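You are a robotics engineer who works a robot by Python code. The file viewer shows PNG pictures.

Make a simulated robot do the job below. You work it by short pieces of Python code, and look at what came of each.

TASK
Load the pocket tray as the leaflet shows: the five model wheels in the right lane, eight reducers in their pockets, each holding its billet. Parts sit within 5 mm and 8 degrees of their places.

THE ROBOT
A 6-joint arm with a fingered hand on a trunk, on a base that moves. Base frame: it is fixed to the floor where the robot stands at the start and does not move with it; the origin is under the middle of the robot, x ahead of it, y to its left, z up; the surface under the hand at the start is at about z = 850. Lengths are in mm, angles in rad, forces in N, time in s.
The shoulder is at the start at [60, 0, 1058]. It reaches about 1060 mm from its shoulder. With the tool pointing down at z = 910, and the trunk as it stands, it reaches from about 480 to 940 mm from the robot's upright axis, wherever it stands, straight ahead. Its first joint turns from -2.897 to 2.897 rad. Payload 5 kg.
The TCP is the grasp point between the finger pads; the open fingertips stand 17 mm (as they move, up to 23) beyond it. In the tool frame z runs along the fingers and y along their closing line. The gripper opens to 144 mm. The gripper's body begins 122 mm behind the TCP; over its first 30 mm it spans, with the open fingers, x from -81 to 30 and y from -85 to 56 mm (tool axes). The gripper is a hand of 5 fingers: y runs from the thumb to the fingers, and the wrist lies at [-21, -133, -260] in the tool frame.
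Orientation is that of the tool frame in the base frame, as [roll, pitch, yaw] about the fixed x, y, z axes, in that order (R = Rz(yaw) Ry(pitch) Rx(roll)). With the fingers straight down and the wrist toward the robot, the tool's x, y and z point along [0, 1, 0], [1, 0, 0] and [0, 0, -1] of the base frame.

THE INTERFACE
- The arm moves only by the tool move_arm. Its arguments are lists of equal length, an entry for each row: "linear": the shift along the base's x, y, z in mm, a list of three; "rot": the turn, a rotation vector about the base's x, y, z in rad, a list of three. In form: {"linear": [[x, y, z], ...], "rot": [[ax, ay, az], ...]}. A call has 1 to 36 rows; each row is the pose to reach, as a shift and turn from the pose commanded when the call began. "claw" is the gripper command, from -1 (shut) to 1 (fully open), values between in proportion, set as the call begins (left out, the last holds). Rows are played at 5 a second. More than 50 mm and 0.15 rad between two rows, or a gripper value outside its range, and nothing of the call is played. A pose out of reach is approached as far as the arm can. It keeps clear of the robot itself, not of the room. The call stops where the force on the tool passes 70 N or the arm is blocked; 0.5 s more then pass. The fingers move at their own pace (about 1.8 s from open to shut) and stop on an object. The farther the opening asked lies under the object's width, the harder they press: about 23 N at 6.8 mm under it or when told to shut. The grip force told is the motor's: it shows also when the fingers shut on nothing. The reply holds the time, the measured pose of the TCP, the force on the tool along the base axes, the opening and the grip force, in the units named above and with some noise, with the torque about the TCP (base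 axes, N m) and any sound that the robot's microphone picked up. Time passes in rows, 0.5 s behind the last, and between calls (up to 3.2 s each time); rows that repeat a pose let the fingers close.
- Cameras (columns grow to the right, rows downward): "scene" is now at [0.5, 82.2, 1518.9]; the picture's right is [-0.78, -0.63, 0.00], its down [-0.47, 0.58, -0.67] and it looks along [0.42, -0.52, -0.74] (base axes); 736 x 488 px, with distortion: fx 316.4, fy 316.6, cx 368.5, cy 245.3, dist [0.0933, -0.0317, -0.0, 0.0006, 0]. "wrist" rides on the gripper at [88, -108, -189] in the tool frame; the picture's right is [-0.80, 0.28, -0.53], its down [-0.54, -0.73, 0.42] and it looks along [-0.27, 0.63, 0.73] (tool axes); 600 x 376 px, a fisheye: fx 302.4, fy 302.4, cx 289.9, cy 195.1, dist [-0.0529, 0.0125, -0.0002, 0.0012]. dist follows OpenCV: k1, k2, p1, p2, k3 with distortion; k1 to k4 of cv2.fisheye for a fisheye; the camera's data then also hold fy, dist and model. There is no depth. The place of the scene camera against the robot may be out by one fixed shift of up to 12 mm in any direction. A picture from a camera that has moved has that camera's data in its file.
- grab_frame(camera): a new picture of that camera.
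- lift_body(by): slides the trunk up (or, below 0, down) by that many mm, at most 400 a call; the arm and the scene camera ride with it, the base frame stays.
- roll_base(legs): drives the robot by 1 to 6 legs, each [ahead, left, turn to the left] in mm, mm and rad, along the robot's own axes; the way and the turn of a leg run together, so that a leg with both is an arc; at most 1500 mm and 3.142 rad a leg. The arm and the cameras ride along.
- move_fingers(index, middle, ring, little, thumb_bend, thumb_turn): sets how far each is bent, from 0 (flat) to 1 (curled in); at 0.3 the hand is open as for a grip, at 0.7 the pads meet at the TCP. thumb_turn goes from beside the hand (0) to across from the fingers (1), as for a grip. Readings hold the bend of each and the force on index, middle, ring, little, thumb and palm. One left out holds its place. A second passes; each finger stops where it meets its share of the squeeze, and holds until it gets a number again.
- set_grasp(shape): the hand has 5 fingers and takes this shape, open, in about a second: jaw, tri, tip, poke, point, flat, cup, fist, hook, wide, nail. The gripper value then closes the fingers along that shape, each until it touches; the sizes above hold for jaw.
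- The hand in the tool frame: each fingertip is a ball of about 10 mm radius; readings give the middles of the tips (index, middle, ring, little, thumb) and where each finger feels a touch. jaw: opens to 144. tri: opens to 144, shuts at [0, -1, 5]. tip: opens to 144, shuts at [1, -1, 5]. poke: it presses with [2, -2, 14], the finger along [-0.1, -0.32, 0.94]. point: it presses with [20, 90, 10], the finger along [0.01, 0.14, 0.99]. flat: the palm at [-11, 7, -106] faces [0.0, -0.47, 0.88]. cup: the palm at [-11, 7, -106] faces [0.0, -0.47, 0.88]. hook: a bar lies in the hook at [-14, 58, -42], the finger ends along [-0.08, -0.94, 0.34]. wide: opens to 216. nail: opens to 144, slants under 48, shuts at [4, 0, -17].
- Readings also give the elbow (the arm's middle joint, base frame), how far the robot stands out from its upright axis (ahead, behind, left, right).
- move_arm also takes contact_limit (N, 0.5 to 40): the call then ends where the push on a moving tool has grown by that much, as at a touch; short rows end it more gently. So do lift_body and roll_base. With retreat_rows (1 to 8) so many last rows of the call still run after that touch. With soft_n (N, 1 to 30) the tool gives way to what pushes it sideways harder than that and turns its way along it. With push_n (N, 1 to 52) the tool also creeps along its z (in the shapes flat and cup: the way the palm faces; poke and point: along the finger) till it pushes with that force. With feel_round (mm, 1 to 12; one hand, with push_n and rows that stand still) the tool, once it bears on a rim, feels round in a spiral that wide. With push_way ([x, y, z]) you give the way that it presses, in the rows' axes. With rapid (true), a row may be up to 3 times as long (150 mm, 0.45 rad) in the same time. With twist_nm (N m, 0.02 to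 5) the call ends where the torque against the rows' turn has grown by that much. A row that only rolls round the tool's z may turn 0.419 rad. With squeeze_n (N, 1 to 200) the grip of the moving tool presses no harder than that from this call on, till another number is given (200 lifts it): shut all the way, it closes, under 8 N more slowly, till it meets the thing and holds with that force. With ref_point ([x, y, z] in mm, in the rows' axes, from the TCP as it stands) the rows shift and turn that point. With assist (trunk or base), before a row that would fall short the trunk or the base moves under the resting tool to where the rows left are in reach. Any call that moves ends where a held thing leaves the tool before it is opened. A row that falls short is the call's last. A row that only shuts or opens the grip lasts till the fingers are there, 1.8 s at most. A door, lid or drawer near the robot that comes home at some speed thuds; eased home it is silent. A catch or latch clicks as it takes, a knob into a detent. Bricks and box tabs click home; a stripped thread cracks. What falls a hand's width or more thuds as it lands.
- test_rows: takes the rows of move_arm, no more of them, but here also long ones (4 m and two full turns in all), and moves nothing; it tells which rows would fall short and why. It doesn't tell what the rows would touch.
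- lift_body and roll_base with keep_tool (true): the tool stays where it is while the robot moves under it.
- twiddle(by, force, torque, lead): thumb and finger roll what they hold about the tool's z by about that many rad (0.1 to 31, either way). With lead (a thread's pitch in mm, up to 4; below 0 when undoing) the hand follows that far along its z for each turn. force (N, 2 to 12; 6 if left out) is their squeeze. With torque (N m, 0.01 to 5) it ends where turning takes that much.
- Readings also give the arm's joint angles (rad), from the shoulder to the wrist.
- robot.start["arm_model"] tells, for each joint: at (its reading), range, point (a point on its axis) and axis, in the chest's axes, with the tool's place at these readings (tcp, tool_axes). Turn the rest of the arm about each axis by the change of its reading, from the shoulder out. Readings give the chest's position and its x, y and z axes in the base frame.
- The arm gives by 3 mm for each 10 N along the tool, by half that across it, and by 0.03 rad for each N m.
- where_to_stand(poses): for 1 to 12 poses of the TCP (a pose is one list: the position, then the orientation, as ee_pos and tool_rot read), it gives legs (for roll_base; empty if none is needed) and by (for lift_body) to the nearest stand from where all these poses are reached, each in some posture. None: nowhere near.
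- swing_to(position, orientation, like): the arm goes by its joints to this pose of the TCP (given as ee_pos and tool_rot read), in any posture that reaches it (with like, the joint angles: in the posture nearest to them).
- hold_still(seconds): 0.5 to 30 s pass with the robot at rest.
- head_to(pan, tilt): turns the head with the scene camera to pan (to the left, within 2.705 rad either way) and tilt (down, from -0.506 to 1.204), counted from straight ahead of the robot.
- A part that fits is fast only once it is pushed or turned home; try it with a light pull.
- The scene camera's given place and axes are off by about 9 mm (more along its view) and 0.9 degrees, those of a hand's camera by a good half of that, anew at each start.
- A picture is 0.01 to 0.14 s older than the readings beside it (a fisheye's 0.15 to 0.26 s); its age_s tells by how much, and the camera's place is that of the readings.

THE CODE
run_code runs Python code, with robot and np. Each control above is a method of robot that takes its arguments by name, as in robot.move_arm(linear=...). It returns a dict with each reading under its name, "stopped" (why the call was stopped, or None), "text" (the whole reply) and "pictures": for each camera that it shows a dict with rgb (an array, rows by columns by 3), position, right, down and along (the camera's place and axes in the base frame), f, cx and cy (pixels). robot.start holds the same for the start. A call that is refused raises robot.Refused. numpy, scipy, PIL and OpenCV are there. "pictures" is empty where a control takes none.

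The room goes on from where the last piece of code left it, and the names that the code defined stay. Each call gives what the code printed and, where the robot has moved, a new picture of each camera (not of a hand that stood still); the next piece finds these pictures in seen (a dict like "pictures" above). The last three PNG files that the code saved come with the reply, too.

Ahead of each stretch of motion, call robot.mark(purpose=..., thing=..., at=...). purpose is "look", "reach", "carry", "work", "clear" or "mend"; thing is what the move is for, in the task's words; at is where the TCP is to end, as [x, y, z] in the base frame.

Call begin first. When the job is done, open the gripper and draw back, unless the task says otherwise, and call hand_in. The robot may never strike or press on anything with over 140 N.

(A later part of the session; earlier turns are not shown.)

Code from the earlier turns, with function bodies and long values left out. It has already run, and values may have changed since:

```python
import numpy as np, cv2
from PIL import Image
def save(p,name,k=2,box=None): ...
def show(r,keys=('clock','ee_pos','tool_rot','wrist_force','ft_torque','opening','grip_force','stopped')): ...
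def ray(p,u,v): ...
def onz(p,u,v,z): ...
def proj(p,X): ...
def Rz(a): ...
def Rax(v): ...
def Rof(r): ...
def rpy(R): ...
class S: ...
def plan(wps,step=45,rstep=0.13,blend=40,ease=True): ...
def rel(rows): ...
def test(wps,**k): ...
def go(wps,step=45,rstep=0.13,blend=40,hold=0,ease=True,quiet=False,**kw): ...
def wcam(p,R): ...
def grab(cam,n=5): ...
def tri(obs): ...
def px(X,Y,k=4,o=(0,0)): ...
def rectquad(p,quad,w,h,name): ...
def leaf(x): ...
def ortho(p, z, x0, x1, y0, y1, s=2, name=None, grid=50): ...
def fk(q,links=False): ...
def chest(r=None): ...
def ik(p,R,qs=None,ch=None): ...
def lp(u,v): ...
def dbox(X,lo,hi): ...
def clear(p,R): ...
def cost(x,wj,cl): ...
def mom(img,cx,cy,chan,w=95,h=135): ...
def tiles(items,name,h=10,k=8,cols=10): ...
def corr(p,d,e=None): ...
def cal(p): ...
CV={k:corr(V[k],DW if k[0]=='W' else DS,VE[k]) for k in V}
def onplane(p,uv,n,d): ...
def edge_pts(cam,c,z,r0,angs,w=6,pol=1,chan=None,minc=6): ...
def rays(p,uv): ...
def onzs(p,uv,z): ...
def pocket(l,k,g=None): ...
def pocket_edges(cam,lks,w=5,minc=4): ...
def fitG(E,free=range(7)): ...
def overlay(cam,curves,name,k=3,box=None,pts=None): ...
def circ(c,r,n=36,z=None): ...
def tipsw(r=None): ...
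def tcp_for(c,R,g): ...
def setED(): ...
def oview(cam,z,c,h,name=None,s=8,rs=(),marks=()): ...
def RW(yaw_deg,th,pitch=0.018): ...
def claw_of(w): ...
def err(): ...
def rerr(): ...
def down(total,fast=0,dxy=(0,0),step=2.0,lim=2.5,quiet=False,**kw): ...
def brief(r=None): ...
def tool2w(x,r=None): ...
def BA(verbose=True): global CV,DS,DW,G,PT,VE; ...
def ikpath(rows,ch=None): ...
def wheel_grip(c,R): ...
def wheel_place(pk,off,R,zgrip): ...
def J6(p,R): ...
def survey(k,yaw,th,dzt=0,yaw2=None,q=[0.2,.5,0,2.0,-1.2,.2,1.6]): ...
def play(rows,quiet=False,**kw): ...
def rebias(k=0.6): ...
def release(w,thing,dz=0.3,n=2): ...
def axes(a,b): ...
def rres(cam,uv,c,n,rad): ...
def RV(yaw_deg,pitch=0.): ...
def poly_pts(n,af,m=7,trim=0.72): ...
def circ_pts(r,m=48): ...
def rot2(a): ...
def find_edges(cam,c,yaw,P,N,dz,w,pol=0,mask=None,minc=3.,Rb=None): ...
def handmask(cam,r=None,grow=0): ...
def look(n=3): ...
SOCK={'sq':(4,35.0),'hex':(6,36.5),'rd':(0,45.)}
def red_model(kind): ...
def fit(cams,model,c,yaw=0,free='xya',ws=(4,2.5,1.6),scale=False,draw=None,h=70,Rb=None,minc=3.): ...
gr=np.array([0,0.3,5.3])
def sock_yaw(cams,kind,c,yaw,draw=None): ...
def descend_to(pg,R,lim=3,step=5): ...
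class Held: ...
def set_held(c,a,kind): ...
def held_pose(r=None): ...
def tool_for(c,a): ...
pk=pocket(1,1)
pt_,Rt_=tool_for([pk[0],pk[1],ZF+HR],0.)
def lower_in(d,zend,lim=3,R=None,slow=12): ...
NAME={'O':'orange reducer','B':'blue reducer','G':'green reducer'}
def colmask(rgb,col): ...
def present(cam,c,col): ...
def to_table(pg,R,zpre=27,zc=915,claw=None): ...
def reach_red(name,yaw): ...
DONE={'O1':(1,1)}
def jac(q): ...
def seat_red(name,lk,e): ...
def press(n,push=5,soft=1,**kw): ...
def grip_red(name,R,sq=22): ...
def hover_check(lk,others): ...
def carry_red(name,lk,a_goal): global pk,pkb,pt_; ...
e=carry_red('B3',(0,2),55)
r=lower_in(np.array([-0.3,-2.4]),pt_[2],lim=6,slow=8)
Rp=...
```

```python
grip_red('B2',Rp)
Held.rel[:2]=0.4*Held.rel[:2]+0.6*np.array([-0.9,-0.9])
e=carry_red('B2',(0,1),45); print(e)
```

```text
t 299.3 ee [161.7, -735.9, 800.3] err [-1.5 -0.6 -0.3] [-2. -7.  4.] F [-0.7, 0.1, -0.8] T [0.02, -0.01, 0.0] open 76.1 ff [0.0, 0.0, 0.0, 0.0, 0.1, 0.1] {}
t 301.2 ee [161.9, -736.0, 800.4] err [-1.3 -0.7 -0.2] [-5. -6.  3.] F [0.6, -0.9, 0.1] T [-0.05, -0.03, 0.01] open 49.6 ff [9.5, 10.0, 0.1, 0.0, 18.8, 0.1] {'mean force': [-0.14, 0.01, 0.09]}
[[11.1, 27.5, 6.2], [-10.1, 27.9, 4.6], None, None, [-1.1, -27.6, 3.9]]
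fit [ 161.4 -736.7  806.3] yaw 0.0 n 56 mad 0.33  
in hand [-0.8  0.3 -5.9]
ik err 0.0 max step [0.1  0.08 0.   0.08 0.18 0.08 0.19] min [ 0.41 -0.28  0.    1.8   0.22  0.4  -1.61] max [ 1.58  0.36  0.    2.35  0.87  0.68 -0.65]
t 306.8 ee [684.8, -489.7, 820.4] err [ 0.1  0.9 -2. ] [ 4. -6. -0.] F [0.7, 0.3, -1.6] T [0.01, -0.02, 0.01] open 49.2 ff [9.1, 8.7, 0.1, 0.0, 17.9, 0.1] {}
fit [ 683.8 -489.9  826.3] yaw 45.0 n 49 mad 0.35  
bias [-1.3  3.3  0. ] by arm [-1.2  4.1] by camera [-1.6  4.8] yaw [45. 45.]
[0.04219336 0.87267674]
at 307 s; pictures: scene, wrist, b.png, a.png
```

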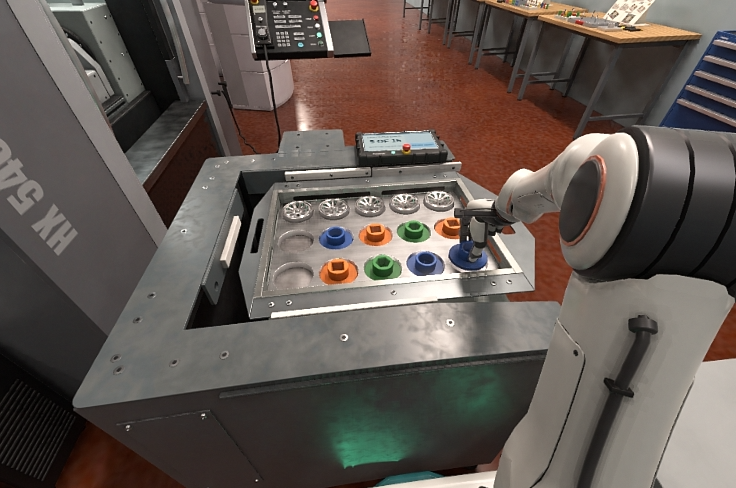

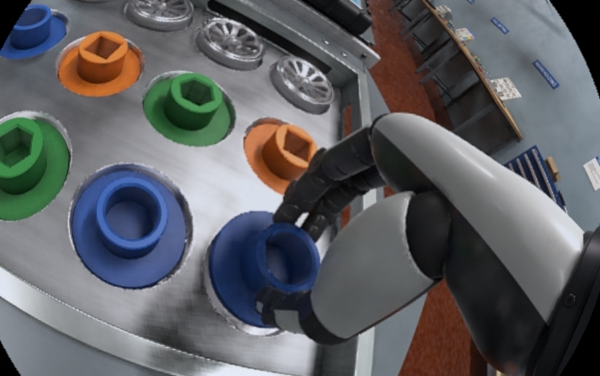

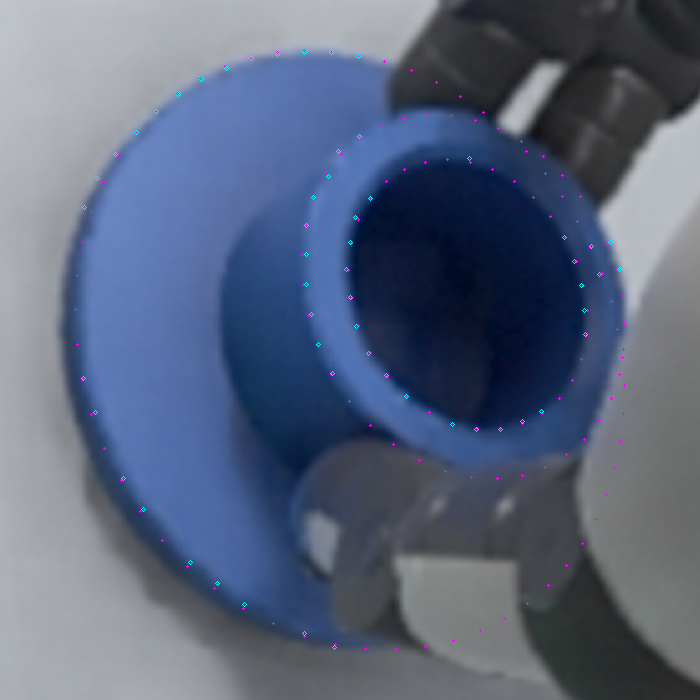

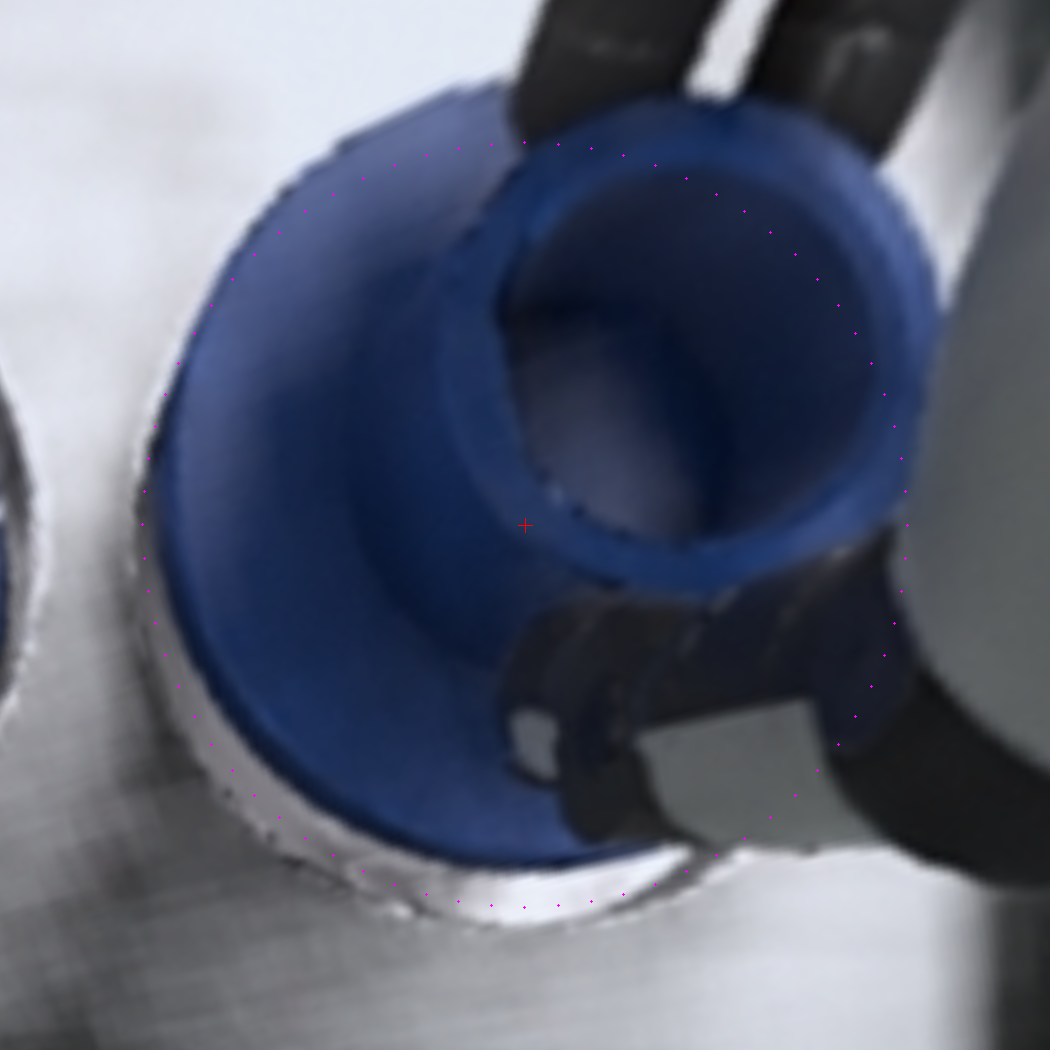

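```python
r=lower_in(np.array([-2.4,0.2]),pt_[2],lim=6,slow=8)
print('in pocket',(held_pose()[0]-pk).round(1),np.degrees(held_pose()[1]).round(1))
if abs(r['ee_pos'][2]-pt_[2])<2.5:
    release(74,NAME['B'],dz=2.0,n=2); DONE['B2']=(0,1)
    CV['T8']=look(4)
else:
    cam=hover_check((0,1),[])
```

```text
touch in row 7 of 11
t 308.6 ee [681.7, -489.9, 808.3] err [-0.6  0.5  0. ] [ 4. -4. -0.] F [-0.1, 0.4, -1.5] T [-0.02, 0.04, -0.05] open 49.3 ff [9.4, 9.5, 0.0, 0.0, 18.8, 0.0] {}
above goal 14.3
in pocket [-4.3  3.9 39.2] 45.0
fit [ 680.1 -490.   814.2] yaw 45.0 n 55 mad 0.43  ('tilt', array([ 4.7, -0.1]))
by arm [-4.3  3.9] bottom by cam [-5.2  8.2 -4.9]
fit [ 685.1 -493.4  775. ] yaw 0.0 n 37 mad 0.24  
(0, 1) [-0.3  1.2]
at 309 s; pictures: scene, wrist, b.png, a.png
```

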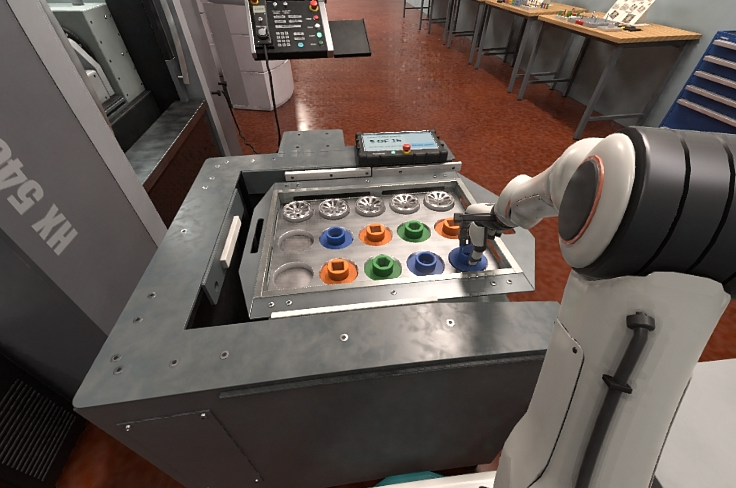

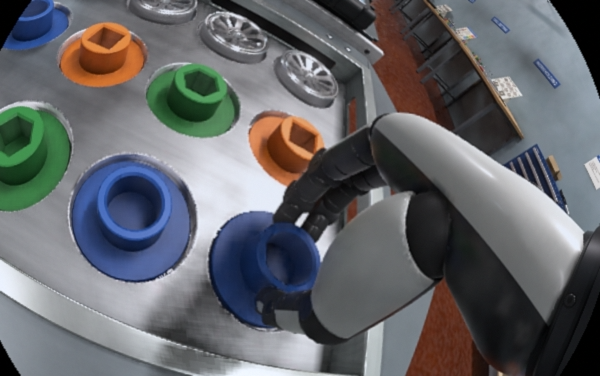

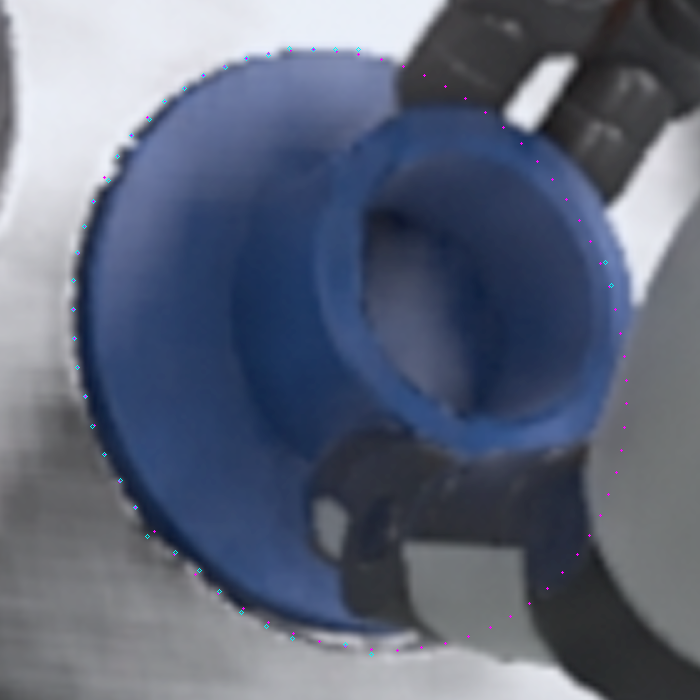

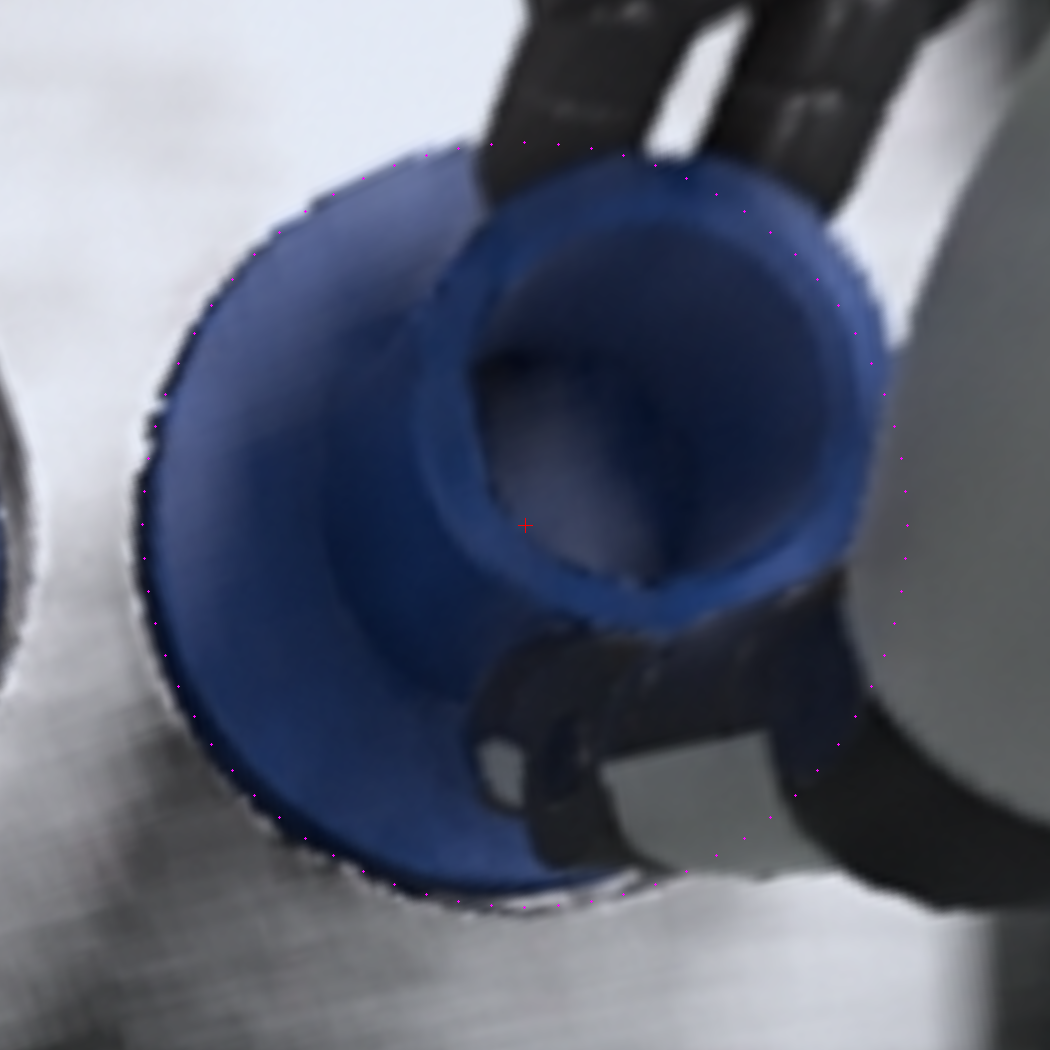

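```python
r=lower_in(np.array([1.8,-3.8]),pt_[2],lim=8,slow=8)
print('in pocket',(held_pose()[0]-pk).round(1),np.degrees(held_pose()[1]).round(1))
cam=hover_check((0,1),[])
```

```text
t 310.6 ee [684.5, -493.3, 792.7] err [0.4 0.9 2.4] [ 4. -6. -0.] F [-3.1, 0.9, 0.8] T [0.03, -0.01, -0.01] open 49.3 ff [8.8, 9.2, 0.1, 0.0, 20.6, 0.1] {}
above goal -1.3
in pocket [-1.5  0.5 23.6] 45.0
fit [ 685.4 -494.3  798.6] yaw 45.0 n 49 mad 0.21  ('tilt', array([ 2.9, -4.1]))
by arm [-1.5  0.5] bottom by cam [  3.2   2.6 -20.5]
fit [ 685.2 -495.   775. ] yaw 0.0 n 35 mad 0.21  
(0, 1) [-0.2 -0.3]
at 311 s; pictures: scene, wrist, b.png, a.png
```

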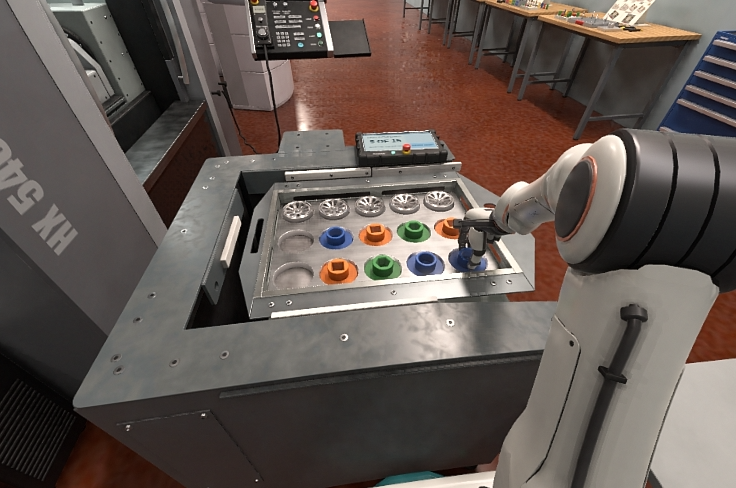

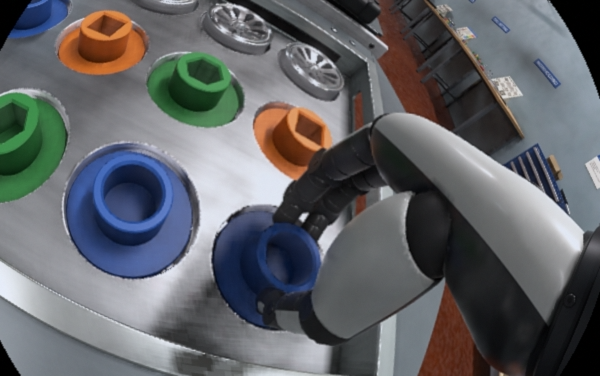

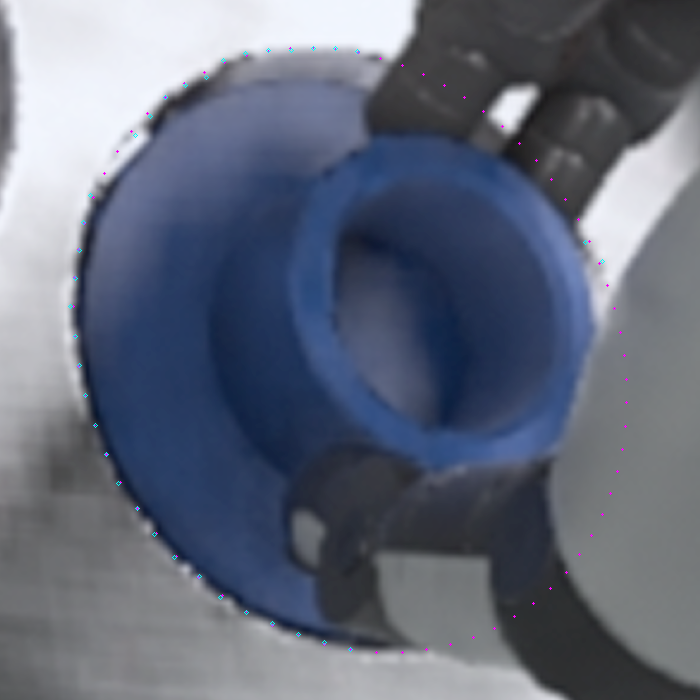

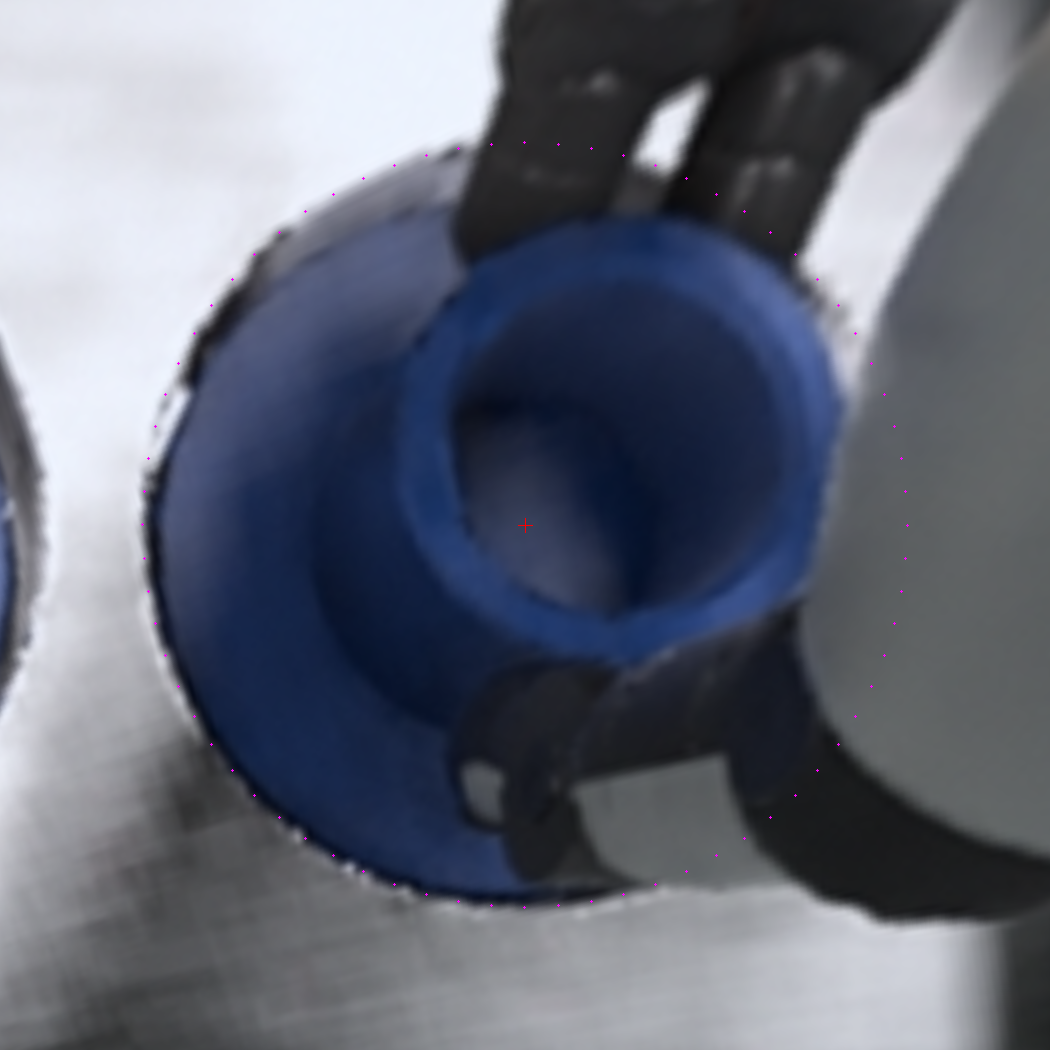

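```python
release(74,NAME['B'],dz=2.0,n=2); DONE['B2']=(0,1)
CV['T8']=look(4)
print({k:(np.round(v['position']).tolist() if isinstance(v,dict) and 'position' in v else type(v)) for k,v in CV.items()})
ims=[ortho(CV[k],820,-90,110,-1120,-690,3,None) for k in ['W2','W3','W4']]
Image.fromarray(np.vstack(ims)).save('a.png')
```

```text
t 311.4 ee [684.2, -492.6, 794.2] err [0.1 1.6 1.9] [ 4. -6. -0.] F [0.7, 0.5, -0.7] T [0.01, 0.02, 0.01] open 55.2 ff [0.1, 0.0, 0.0, 0.0, 0.1, 0.0] {}
{'W0': [407.0, 194.0, 1247.0], 'W2': [427.0, -195.0, 1390.0], 'W3': [455.0, -609.0, 1270.0], 'W4': [297.0, -725.0, 1080.0], 'W5': [97.0, -801.0, 887.0], 'W6': [537.0, -124.0, 1187.0], 'P2': [52.0, 149.0, 1509.0], 'P0': [10.0, 78.0, 1499.0], 'W7': [615.0, 85.0, 1054.0], 'W8': [612.0, 84.0, 1013.0], 'W9': [611.0, 87.0, 1042.0], 'W10': [900.0, 83.0, 1032.0], 'W11': [898.0, 88.0, 1021.0], 'W16': [611.0, -289.0, 1072.0], 'W20': [493.0, -454.0, 949.0], 'W15': [900.0, -38.0, 998.0], 'W18': [904.0, -284.0, 998.0], 'W19': [903.0, -159.0, 998.0], 'T8': [593.0, -391.0, 981.0]}
at 312 s; pictures: scene, wrist, a.png
```

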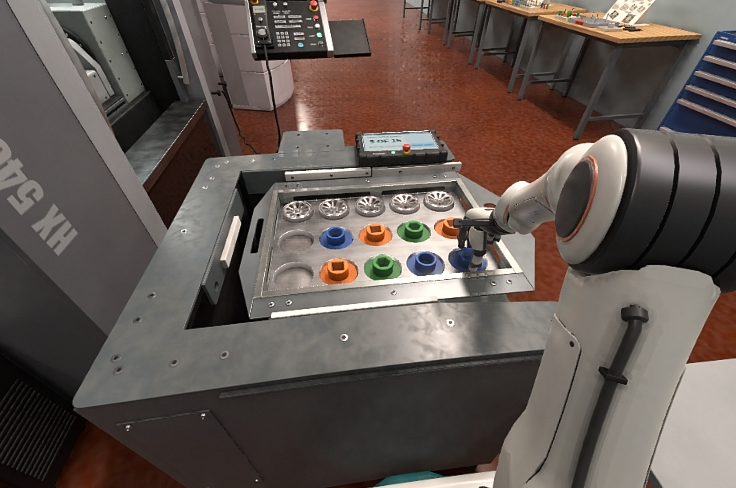

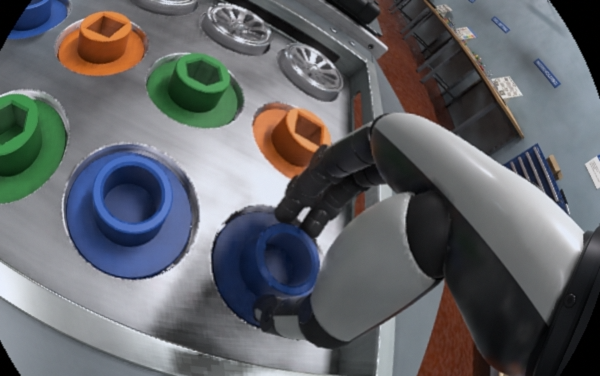

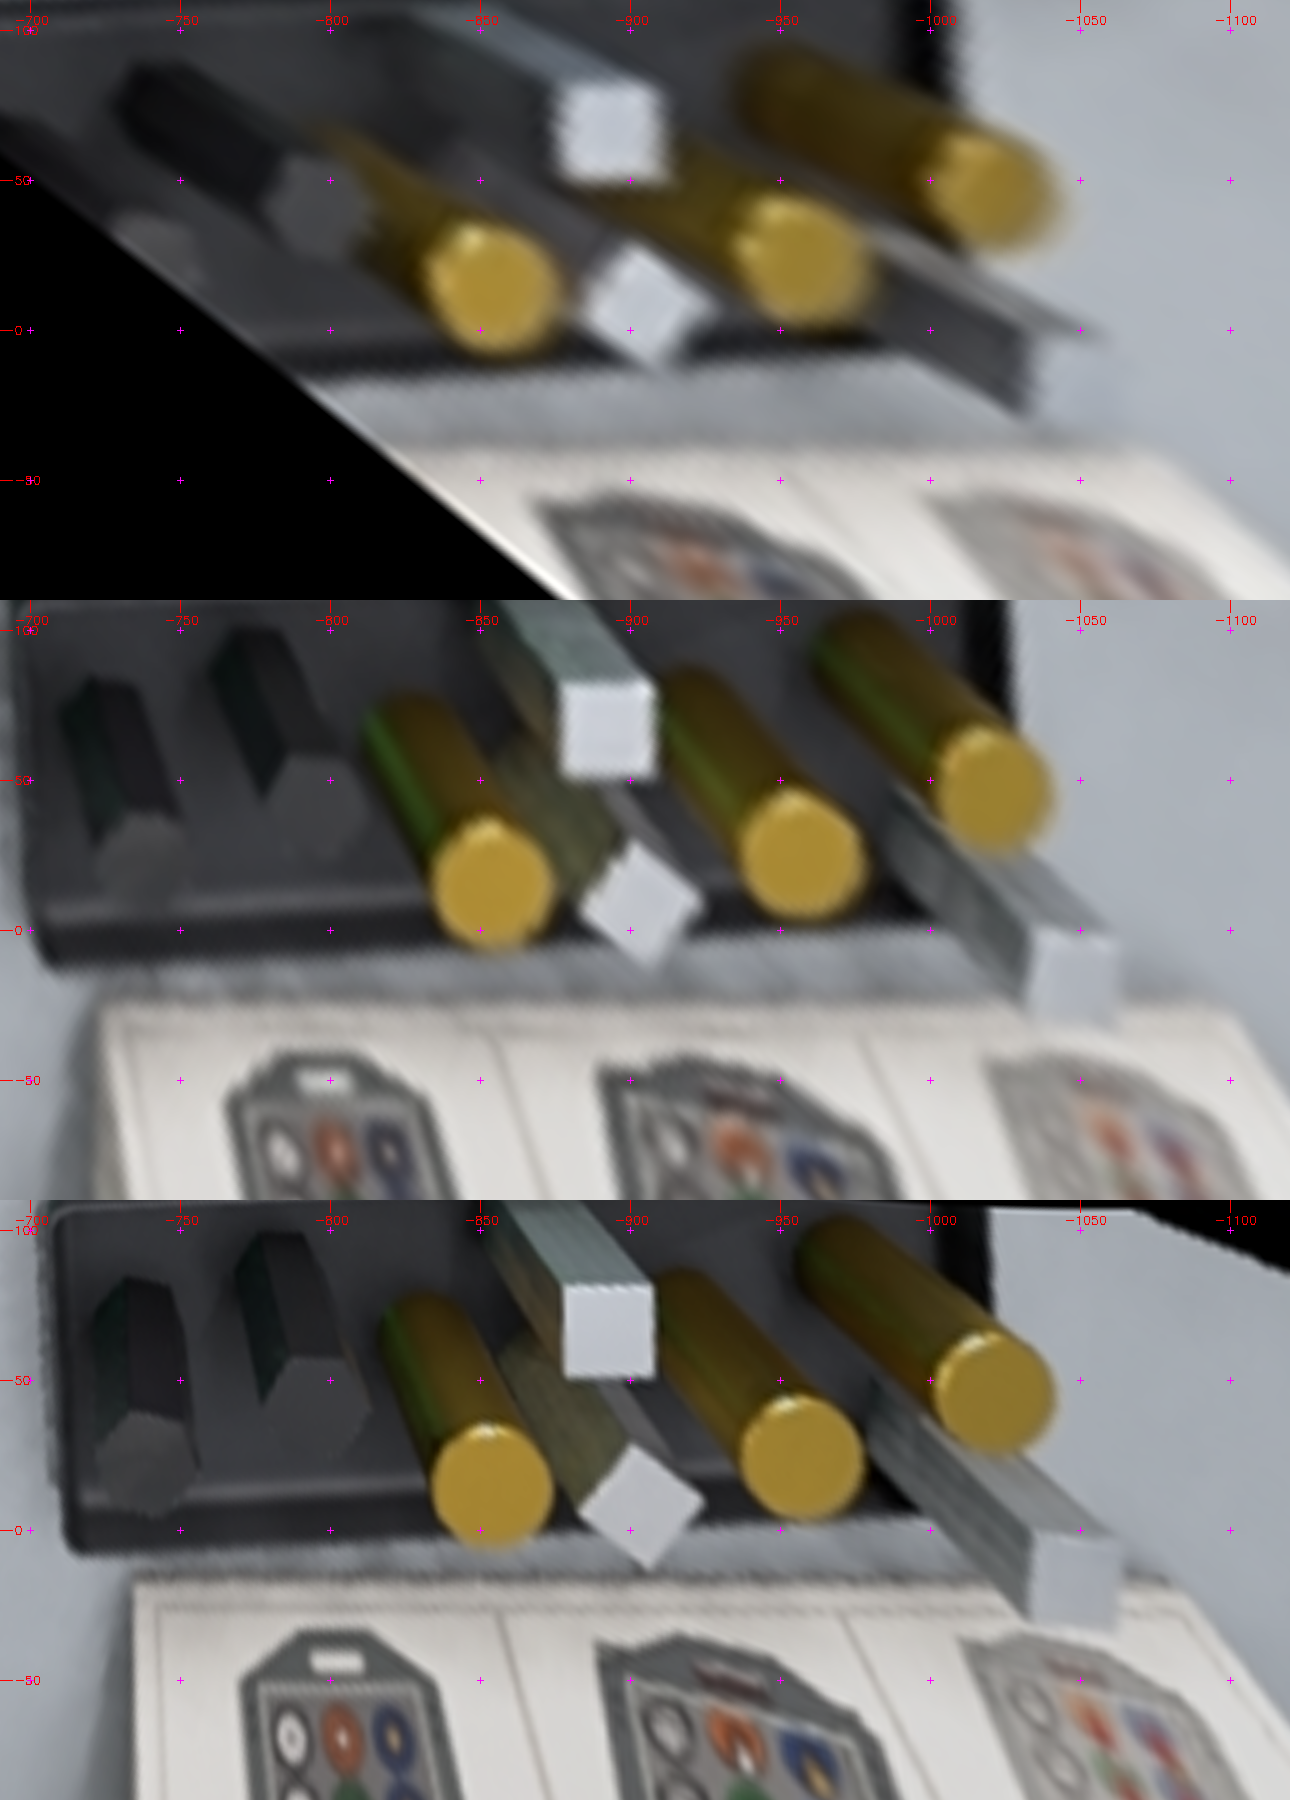

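```python
print(SOCK, NAME)
BS={'rd':(0,40.),'sq':(4,30.),'hex':(6,32.)}
def bil_model(kind,pol=0,af=None):
    n,a=BS[kind]; a=af or a
    return [(*(poly_pts(n,a) if n else circ_pts(a/2,36)),0,pol)]
B0={'H1':('hex',22.3,-739,41),'H2':('hex',41.7,-795,57),'R1':('rd',14,-854,0),'R2':('rd',24,-957.7,0),'R3':('rd',45.7,-1021.7,0),'S1':('sq',66,-893,0),'S2':('sq',8.3,-904,52),'S3':('sq',-17.7,-1048.3,-2)}
BIL={}; T=[]
for k,(kind,x,y,a) in B0.items():
    print(k,end=' ')
    c,aa=fit([CV['W2'],CV['W3'],CV['W4']] if k[0]!='H' else [CV['W3'],CV['W4']],bil_model(kind),[x,y,820],np.radians(a),free='xyz'+('' if kind=='rd' else 'a'),scale=True,ws=(2.5,1.6,1.6),minc=1.5,draw='t.png')
    print('   ',end=''); c2,aa2=fit([CV['W4']],bil_model(kind),[x,y,820],np.radians(a),free='xy'+('' if kind=='rd' else 'a'),scale=True,ws=(2.5,1.6,1.6),minc=1.5,draw='t.png')
    BIL[k]=[kind,c2,aa2]; T.append(cv2.resize(np.array(Image.open('t.png')),(350,350),interpolation=cv2.INTER_AREA))
Image.fromarray(np.vstack([np.hstack(T[:4]),np.hstack(T[4:])])).save('a.png')
```

```text
{'sq': (4, 32.3), 'hex': (6, 33.5), 'rd': (0, 42.0)} {'O': 'orange reducer', 'B': 'blue reducer', 'G': 'green reducer'}
H1 fit [  20.4 -739.8  818.8] yaw 45.2 n 60 mad 0.4 ('grow', array([0.56])) 
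   fit [  21.7 -739.8  820. ] yaw 48.2 n 35 mad 0.27 ('grow', array([0.52])) 
H2 fit [  39.3 -796.2  818.4] yaw 57.6 n 61 mad 0.18 ('grow', array([0.58])) 
   fit [  40.9 -795.7  820. ] yaw 58.5 n 32 mad 0.18 ('grow', array([0.32])) 
R1 fit [  14.4 -854.1  819.9] yaw 0.0 n 94 mad 0.4 ('grow', array([0.04])) 
   fit [  14.6 -854.   820. ] yaw 0.0 n 36 mad 0.24 ('grow', array([0.04])) 
R2 fit [  24.8 -956.6  820.8] yaw 0.0 n 77 mad 0.33 ('grow', array([0.08])) 
   fit [  23.9 -957.4  820. ] yaw 0.0 n 33 mad 0.27 ('grow', array([0.29])) 
R3 fit [   47.1 -1019.8   821.7] yaw 0.0 n 87 mad 0.39 ('grow', array([-0.11])) 
   fit [   45.1 -1021.6   820. ] yaw 0.0 n 34 mad 0.27 ('grow', array([0.31])) 
S1 fit [  65.3 -893.5  818.9] yaw 0.5 n 74 mad 0.23 ('grow', array([0.54])) 
   fit [  66.2 -893.   820. ] yaw -0.0 n 28 mad 0.15 ('grow', array([0.1])) 
S2 fit [   8.2 -903.8  820.1] yaw 51.6 n 78 mad 0.22 ('grow', array([0.27])) 
   fit [   7.8 -903.8  820. ] yaw 51.9 n 28 mad 0.15 ('grow', array([0.11])) 
S3 fit [  -17.2 -1048.3   820. ] yaw -4.7 n 61 mad 0.38 ('grow', array([0.2])) 
   fit [  -17.5 -1048.6   820. ] yaw -4.7 n 27 mad 0.33 ('grow', array([0.19]))
at 312 s; pictures: t.png, a.png
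```

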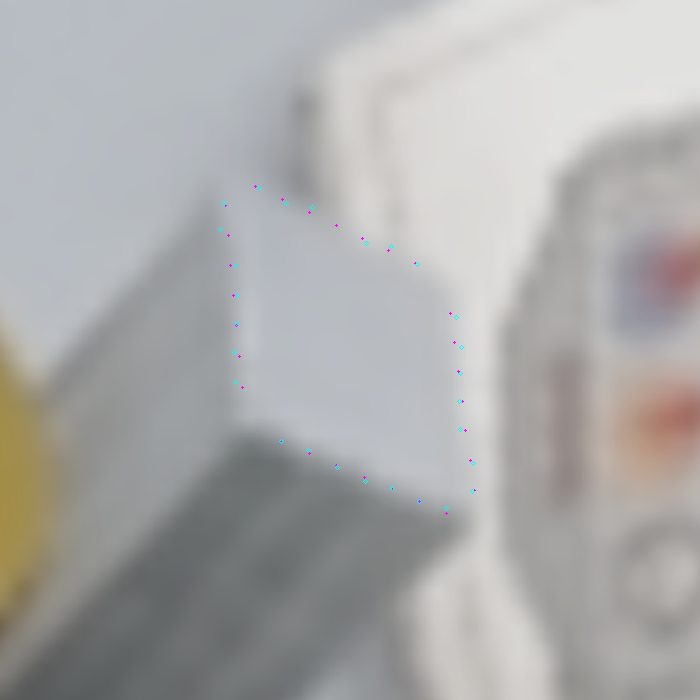

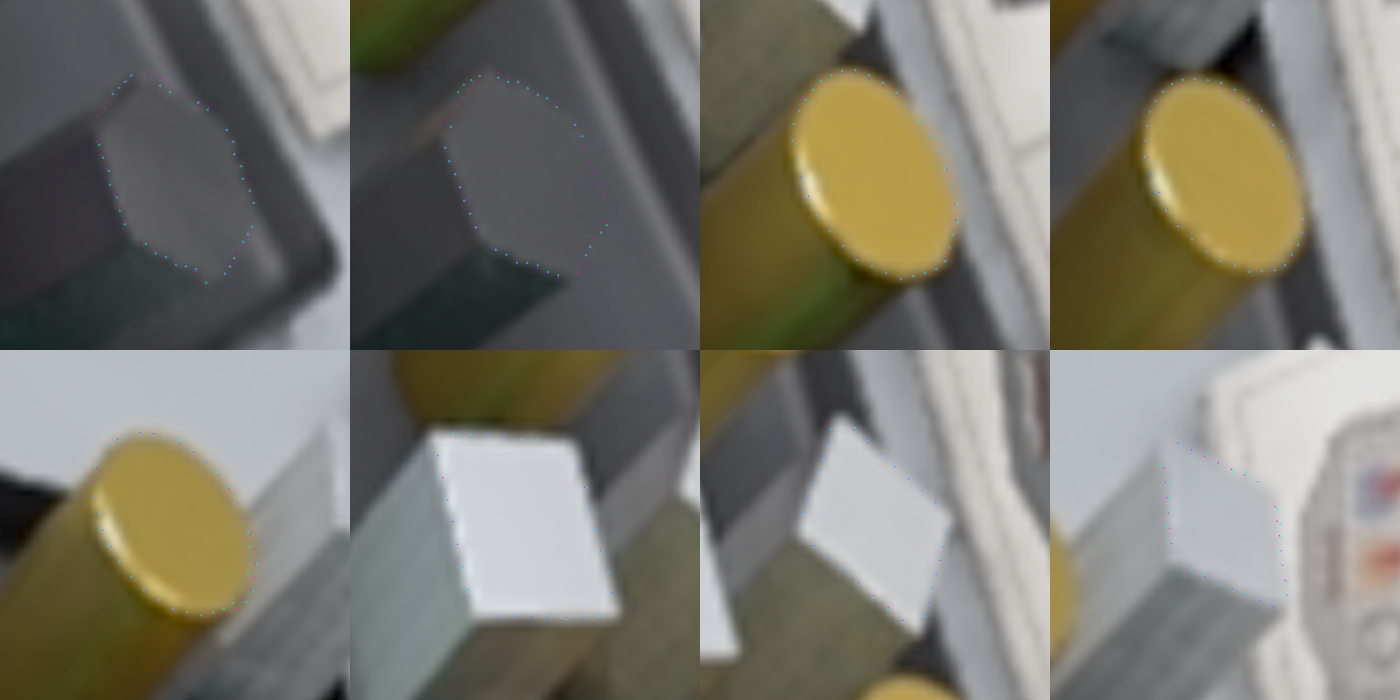

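```python
print([np.round(j['range'],2).tolist() for j in robot.start['arm_model']['joints']] if 'joints' in robot.start['arm_model'] else robot.start['arm_model'])
def outline(kind,c,a,z,m=12,af=None):
    n,w=BS[kind]; w=af or w
    P=poly_pts(n,w,m,1)[0] if n else circ_pts(w/2,48)[0]
    return np.c_[P,np.zeros(len(P))]@Rz(a).T+[c[0],c[1],z]
cur=[]
for k,(kind,c,a) in BIL.items(): cur+= [outline(kind,c,a,820,5),outline(kind,c,a,760,5)]
uv=proj(CV['W4'],np.vstack(cur)); lo=uv.min(0).astype(int)-8; hi=uv.max(0).astype(int)+8; lo=np.maximum(lo,0); print(lo,hi)
c4=dict(CV['W4']); c4['rgb']=(255*(c4['rgb']/255.)**0.6).astype(np.uint8)
overlay(c4,cur,'a.png',k=5,box=(*lo,*hi))
cam=CV['T8']; cc,_=fit([cam],red_model('rd'),pocket(0,2)*[1,1,0]+[0,0,799.7],0,free='xy')
overlay(cam,[circ(cc,22.5,40),circ(cc-[0,0,30],21,40)],'b.png',k=7,box=(60,130,200,290))
```

```text
{'at': [-0.26407, -0.31346, 0.0, 2.19144, -0.45745, 0.75677, 0.22567], 'range': [[-2.86234, 2.86234], [-1.46608, 2.05949], [0.0, 0.0], [0.03491, 2.56563], [-2.86234, 2.86234], [-2.86234, 2.86234], [-3.00197, 3.00197]], 'point': [[59.7, -0.5, -171.4], [59.7, -0.6, 0.3], [28.0, -9.2, 101.2], [-9.8, -19.5, 348.8], [122.4, 16.2, 346.5], [379.1, 85.6, 262.2], [421.3, 85.7, 206.3]], 'axis': [[0.0003, 0.0006, -1.0], [-0.2609, 0.9654, 0.0005], [0.0, 0.0, 0.0], [-0.2609, 0.9654, 0.0005], [0.9203, 0.2489, -0.302], [0.146, 0.8445, -0.5152], [0.602, 0.001, -0.7985]], 'slides': [False, False, False, False, False, False, False], 'tcp': [512.5, 107.2, 2.1], 'tool_axes': [[-0.0003, 1.0, 0.001], [1.0, 0.0003, 0.0002], [0.0002, 0.001, -1.0]]}
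[ 0 63] [122 313]
fit [ 681.9 -370.8  799.7] yaw 0.0 n 110 mad 0.43
at 312 s; pictures: a.png, b.png
```

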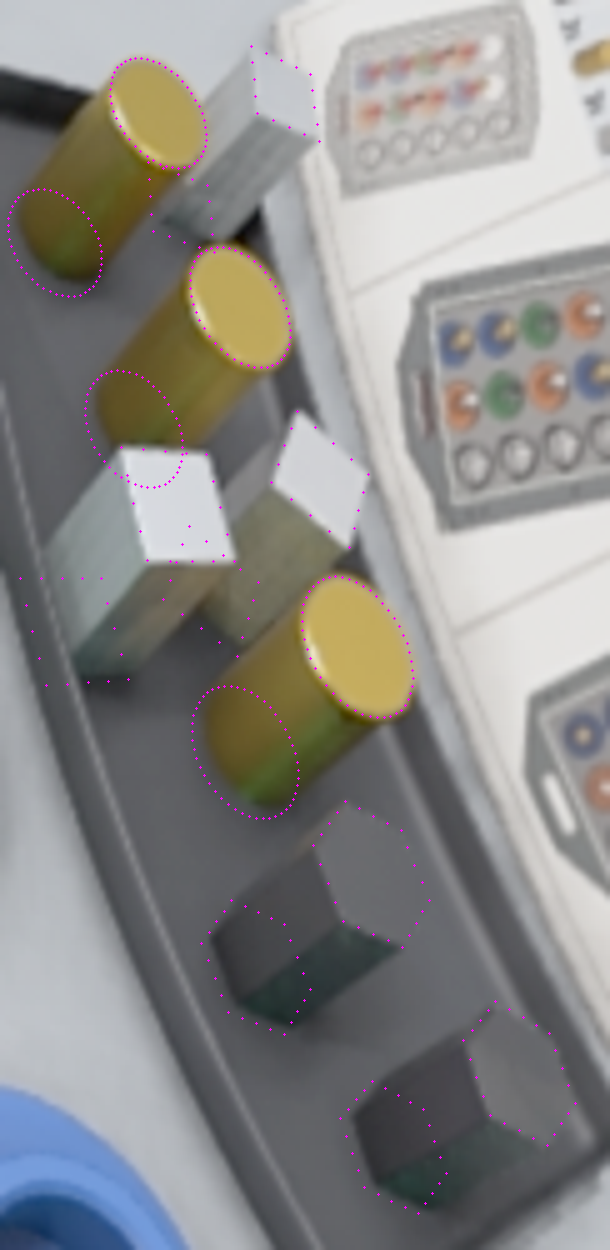

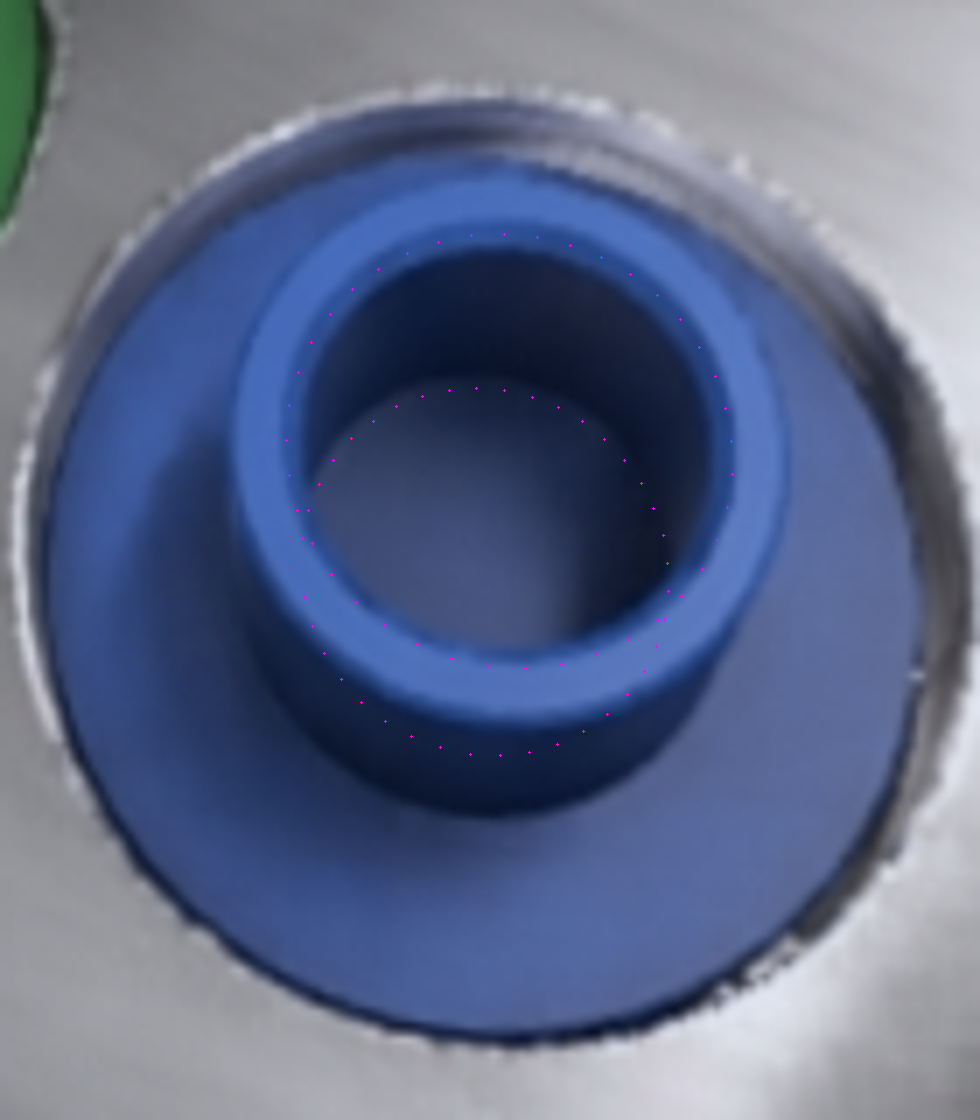

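```python
def clearance(name,yaw,left,extra=7):
    kind,c,a=BIL[name]; w=BS[kind][1]; y=np.array([np.cos(np.radians(yaw)),np.sin(np.radians(yaw))]); x=np.array([-y[1],y[0]])
    pts=[]
    for o in (0,6):
        d=w/2+extra+10+o; pts+=[(c[:2]+y*d+x*13,10),(c[:2]+y*d-x*12.5,10),(c[:2]-y*d,12)]
    best=(99,None)
    for k in left:
        if k==name: continue
        O=outline(*BIL[k],820)[:,:2]
        for p_,r_ in pts:
            dd=np.linalg.norm(O-p_,axis=1).min()-r_
            if np.linalg.norm(p_-BIL[k][1][:2])<15: dd=-20
            if dd<best[0]: best=(round(dd,1),k)
    return best
def opts(name):
    kind,c,a=BIL[name]; n=BS[kind][0]
    if not n: return list(range(-100,1,20))
    return [round(v,1) for v in np.degrees(a)+360/n*np.arange(-6,6) if -100<v<5]
left=list(BIL)
for name in ['S1','H1','H2','R1','S2','R2','R3','S3']:
    print(name,[(y,clearance(name,y,left)) for y in opts(name)])
    left.remove(name)
for name,yaw in [('S1',-90),('S1',0),('H1',-12),('H1',-72),('H2',-61.5),('H2',-1.5),('R1',-40),('R1',-20),('S2',-38),('R2',-50),('R3',-50),('S3',-94.7),('S3',-4.7)]:
    c=BIL[name][1]; q,e=ik([c[0],c[1],816],RV(yaw),[1.56,0.2,0,1.9,0.5,0.6,-1.2]); q2,e2=ik([c[0],c[1],930],RV(yaw),q); print(name,yaw,q.round(2),round(e,1),q2.round(2),round(e2,1))
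```

```text
S1 [(np.float64(-90.0), (np.float64(9.9), 'R2')), (np.float64(-0.0), (np.float64(-5.9), 'S2'))]
H1 [(np.float64(-71.8), (np.float64(-3.9), 'H2')), (np.float64(-11.8), (np.float64(11.0), 'H2'))]
H2 [(np.float64(-61.5), (np.float64(8.5), 'R1')), (np.float64(-1.5), (np.float64(27.5), 'R1'))]
R1 [(-100, (-20, 'S2')), (-80, (-20, 'S2')), (-60, (np.float64(-9.2), 'S2')), (-40, (np.float64(4.6), 'S2')), (-20, (np.float64(18.1), 'S2')), (0, (np.float64(28.0), 'S2'))]
S2 [(np.float64(-38.1), (np.float64(-8.7), 'R2'))]
R2 [(-100, (np.float64(-4.7), 'R3')), (-80, (np.float64(-5.7), 'R3')), (-60, (np.float64(-6.5), 'R3')), (-40, (np.float64(-2.7), 'R3')), (-20, (np.float64(10.6), 'R3')), (0, (np.float64(24.1), 'R3'))]
R3 [(-100, (np.float64(18.7), 'S3')), (-80, (np.float64(32.4), 'S3')), (-60, (np.float64(41.2), 'S3')), (-40, (np.float64(29.2), 'S3')), (-20, (np.float64(16.4), 'S3')), (0, (np.float64(1.7), 'S3'))]
S3 [(np.float64(-94.7), (99, None)), (np.float64(-4.7), (99, None))]
S1 -90 [ 1.63  0.27  0.    1.97  0.08  0.3  -0.28] 0.0 [ 1.63  0.13  0.    1.84 -0.07  0.61 -0.28] 0.0
S1 0 [ 1.79  0.71  0.    1.3   0.16  1.62 -2.49] 0.0 [ 1.79  0.62  0.    1.15  0.03  1.87 -2.47] 0.0
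H1 -12 [ 1.96  0.29  0.    1.93  0.31  1.37 -2.52] 0.0 [ 1.96  0.16  0.    1.8   0.16  1.63 -2.45] 0.0
H1 -72 [ 1.9  -0.03  0.    2.34  0.8   0.54 -1.56] 0.0 [ 1.9  -0.2   0.    2.2   0.39  0.81 -1.24] 0.0
H2 -61.5 [ 1.85  0.14  0.    2.15  0.75  0.65 -1.67] 0.0 [ 1.85 -0.02  0.    2.01  0.42  0.9  -1.41] 0.0
H2 -1.5 [ 1.88  0.46  0.    1.69  0.21  1.51 -2.58] 0.0 [ 1.88  0.35  0.    1.56  0.07  1.77 -2.54] 0.0
R1 -40 [ 1.91  0.4   0.    1.78  0.54  1.04 -2.  ] 0.0 [ 1.91  0.28  0.    1.65  0.35  1.26 -1.87] 0.0
R1 -20 [ 1.91  0.52  0.    1.6   0.35  1.34 -2.3 ] 0.0 [ 1.91  0.41  0.    1.47  0.21  1.58 -2.22] 0.0
S2 -38 [ 1.89  0.54  0.    1.57  0.47  1.11 -1.97] 0.0 [ 1.89  0.43  0.    1.44  0.3   1.33 -1.86] 0.0
R2 -50 [ 1.82  0.59  0.    1.49  0.5   0.94 -1.67] 0.0 [ 1.82  0.49  0.    1.35  0.31  1.16 -1.54] 0.0
R3 -50 [ 1.77  0.76  0.    1.21  0.41  1.   -1.54] 0.0 [ 1.77  0.68  0.    1.05  0.24  1.23 -1.44] 0.0
S3 -94.7 [ 1.73  0.68  0.    1.34 -0.03  0.56 -0.3 ] 0.0 [ 1.73  0.6   0.    1.19 -0.14  0.83 -0.34] 0.0
S3 -4.7 [ 1.86  1.32  0.    0.21 -0.03  2.03 -2.4 ] 35.3 [ 1.86  1.18  0.    0.21 -0.08  2.14 -2.39] 52.5
at 312 s; pictures: none, as the robot has not moved
```

```python
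BNAME={'S':'square billet','H':'hex billet','R':'round billet'}
LB=57.; ZB=820.; GD=9.
def reach_bil(name,yaw,claw=None,zpre=31):
    kind,c,a=BIL[name]; R=RV(yaw); pg=tcp_for([c[0],c[1],ZB-GD],R,gr)
    robot.mark(purpose="reach",thing=BNAME[name[0]],at=pg.round().tolist())
    to_table(pg,R,zpre=zpre,zc=925,claw=claw)
    cam=look(3); CV['A'+name]=cam
    cc,aa=fit([cam],bil_model(kind),c,a,free='xy'+('' if kind=='rd' else 'a'),draw='a.png',minc=1.5,ws=(3,2,1.4))
    print('moved',(cc-c).round(1),round(np.degrees(aa-a),1))
    return R,cc,aa
Rp,cc,aa=reach_bil('S1',-90)
```

```text
ik err 0.0 max step [0.08 0.07 0.   0.06 0.11 0.08 0.15] min [ 0.42 -0.14  0.    1.84 -0.26  0.38 -0.94] max [1.63 0.36 0.   2.16 0.39 0.67 0.04]
t 317.4 ee [63.4, -891.4, 847.6] err [-2.8  1.3  0.3] [ 3. -6.  1.] F [-0.6, -0.4, 0.6] T [0.0, -0.05, 0.01] open 75.6 ff [0.0, 0.0, 0.1, 0.0, 0.0, 0.0] {}
fit [  64.7 -891.9  820. ] yaw 0.1 n 28 mad 0.04  
moved [-1.5  1.2  0. ] 0.1
at 317 s; pictures: scene, wrist, a.png
```

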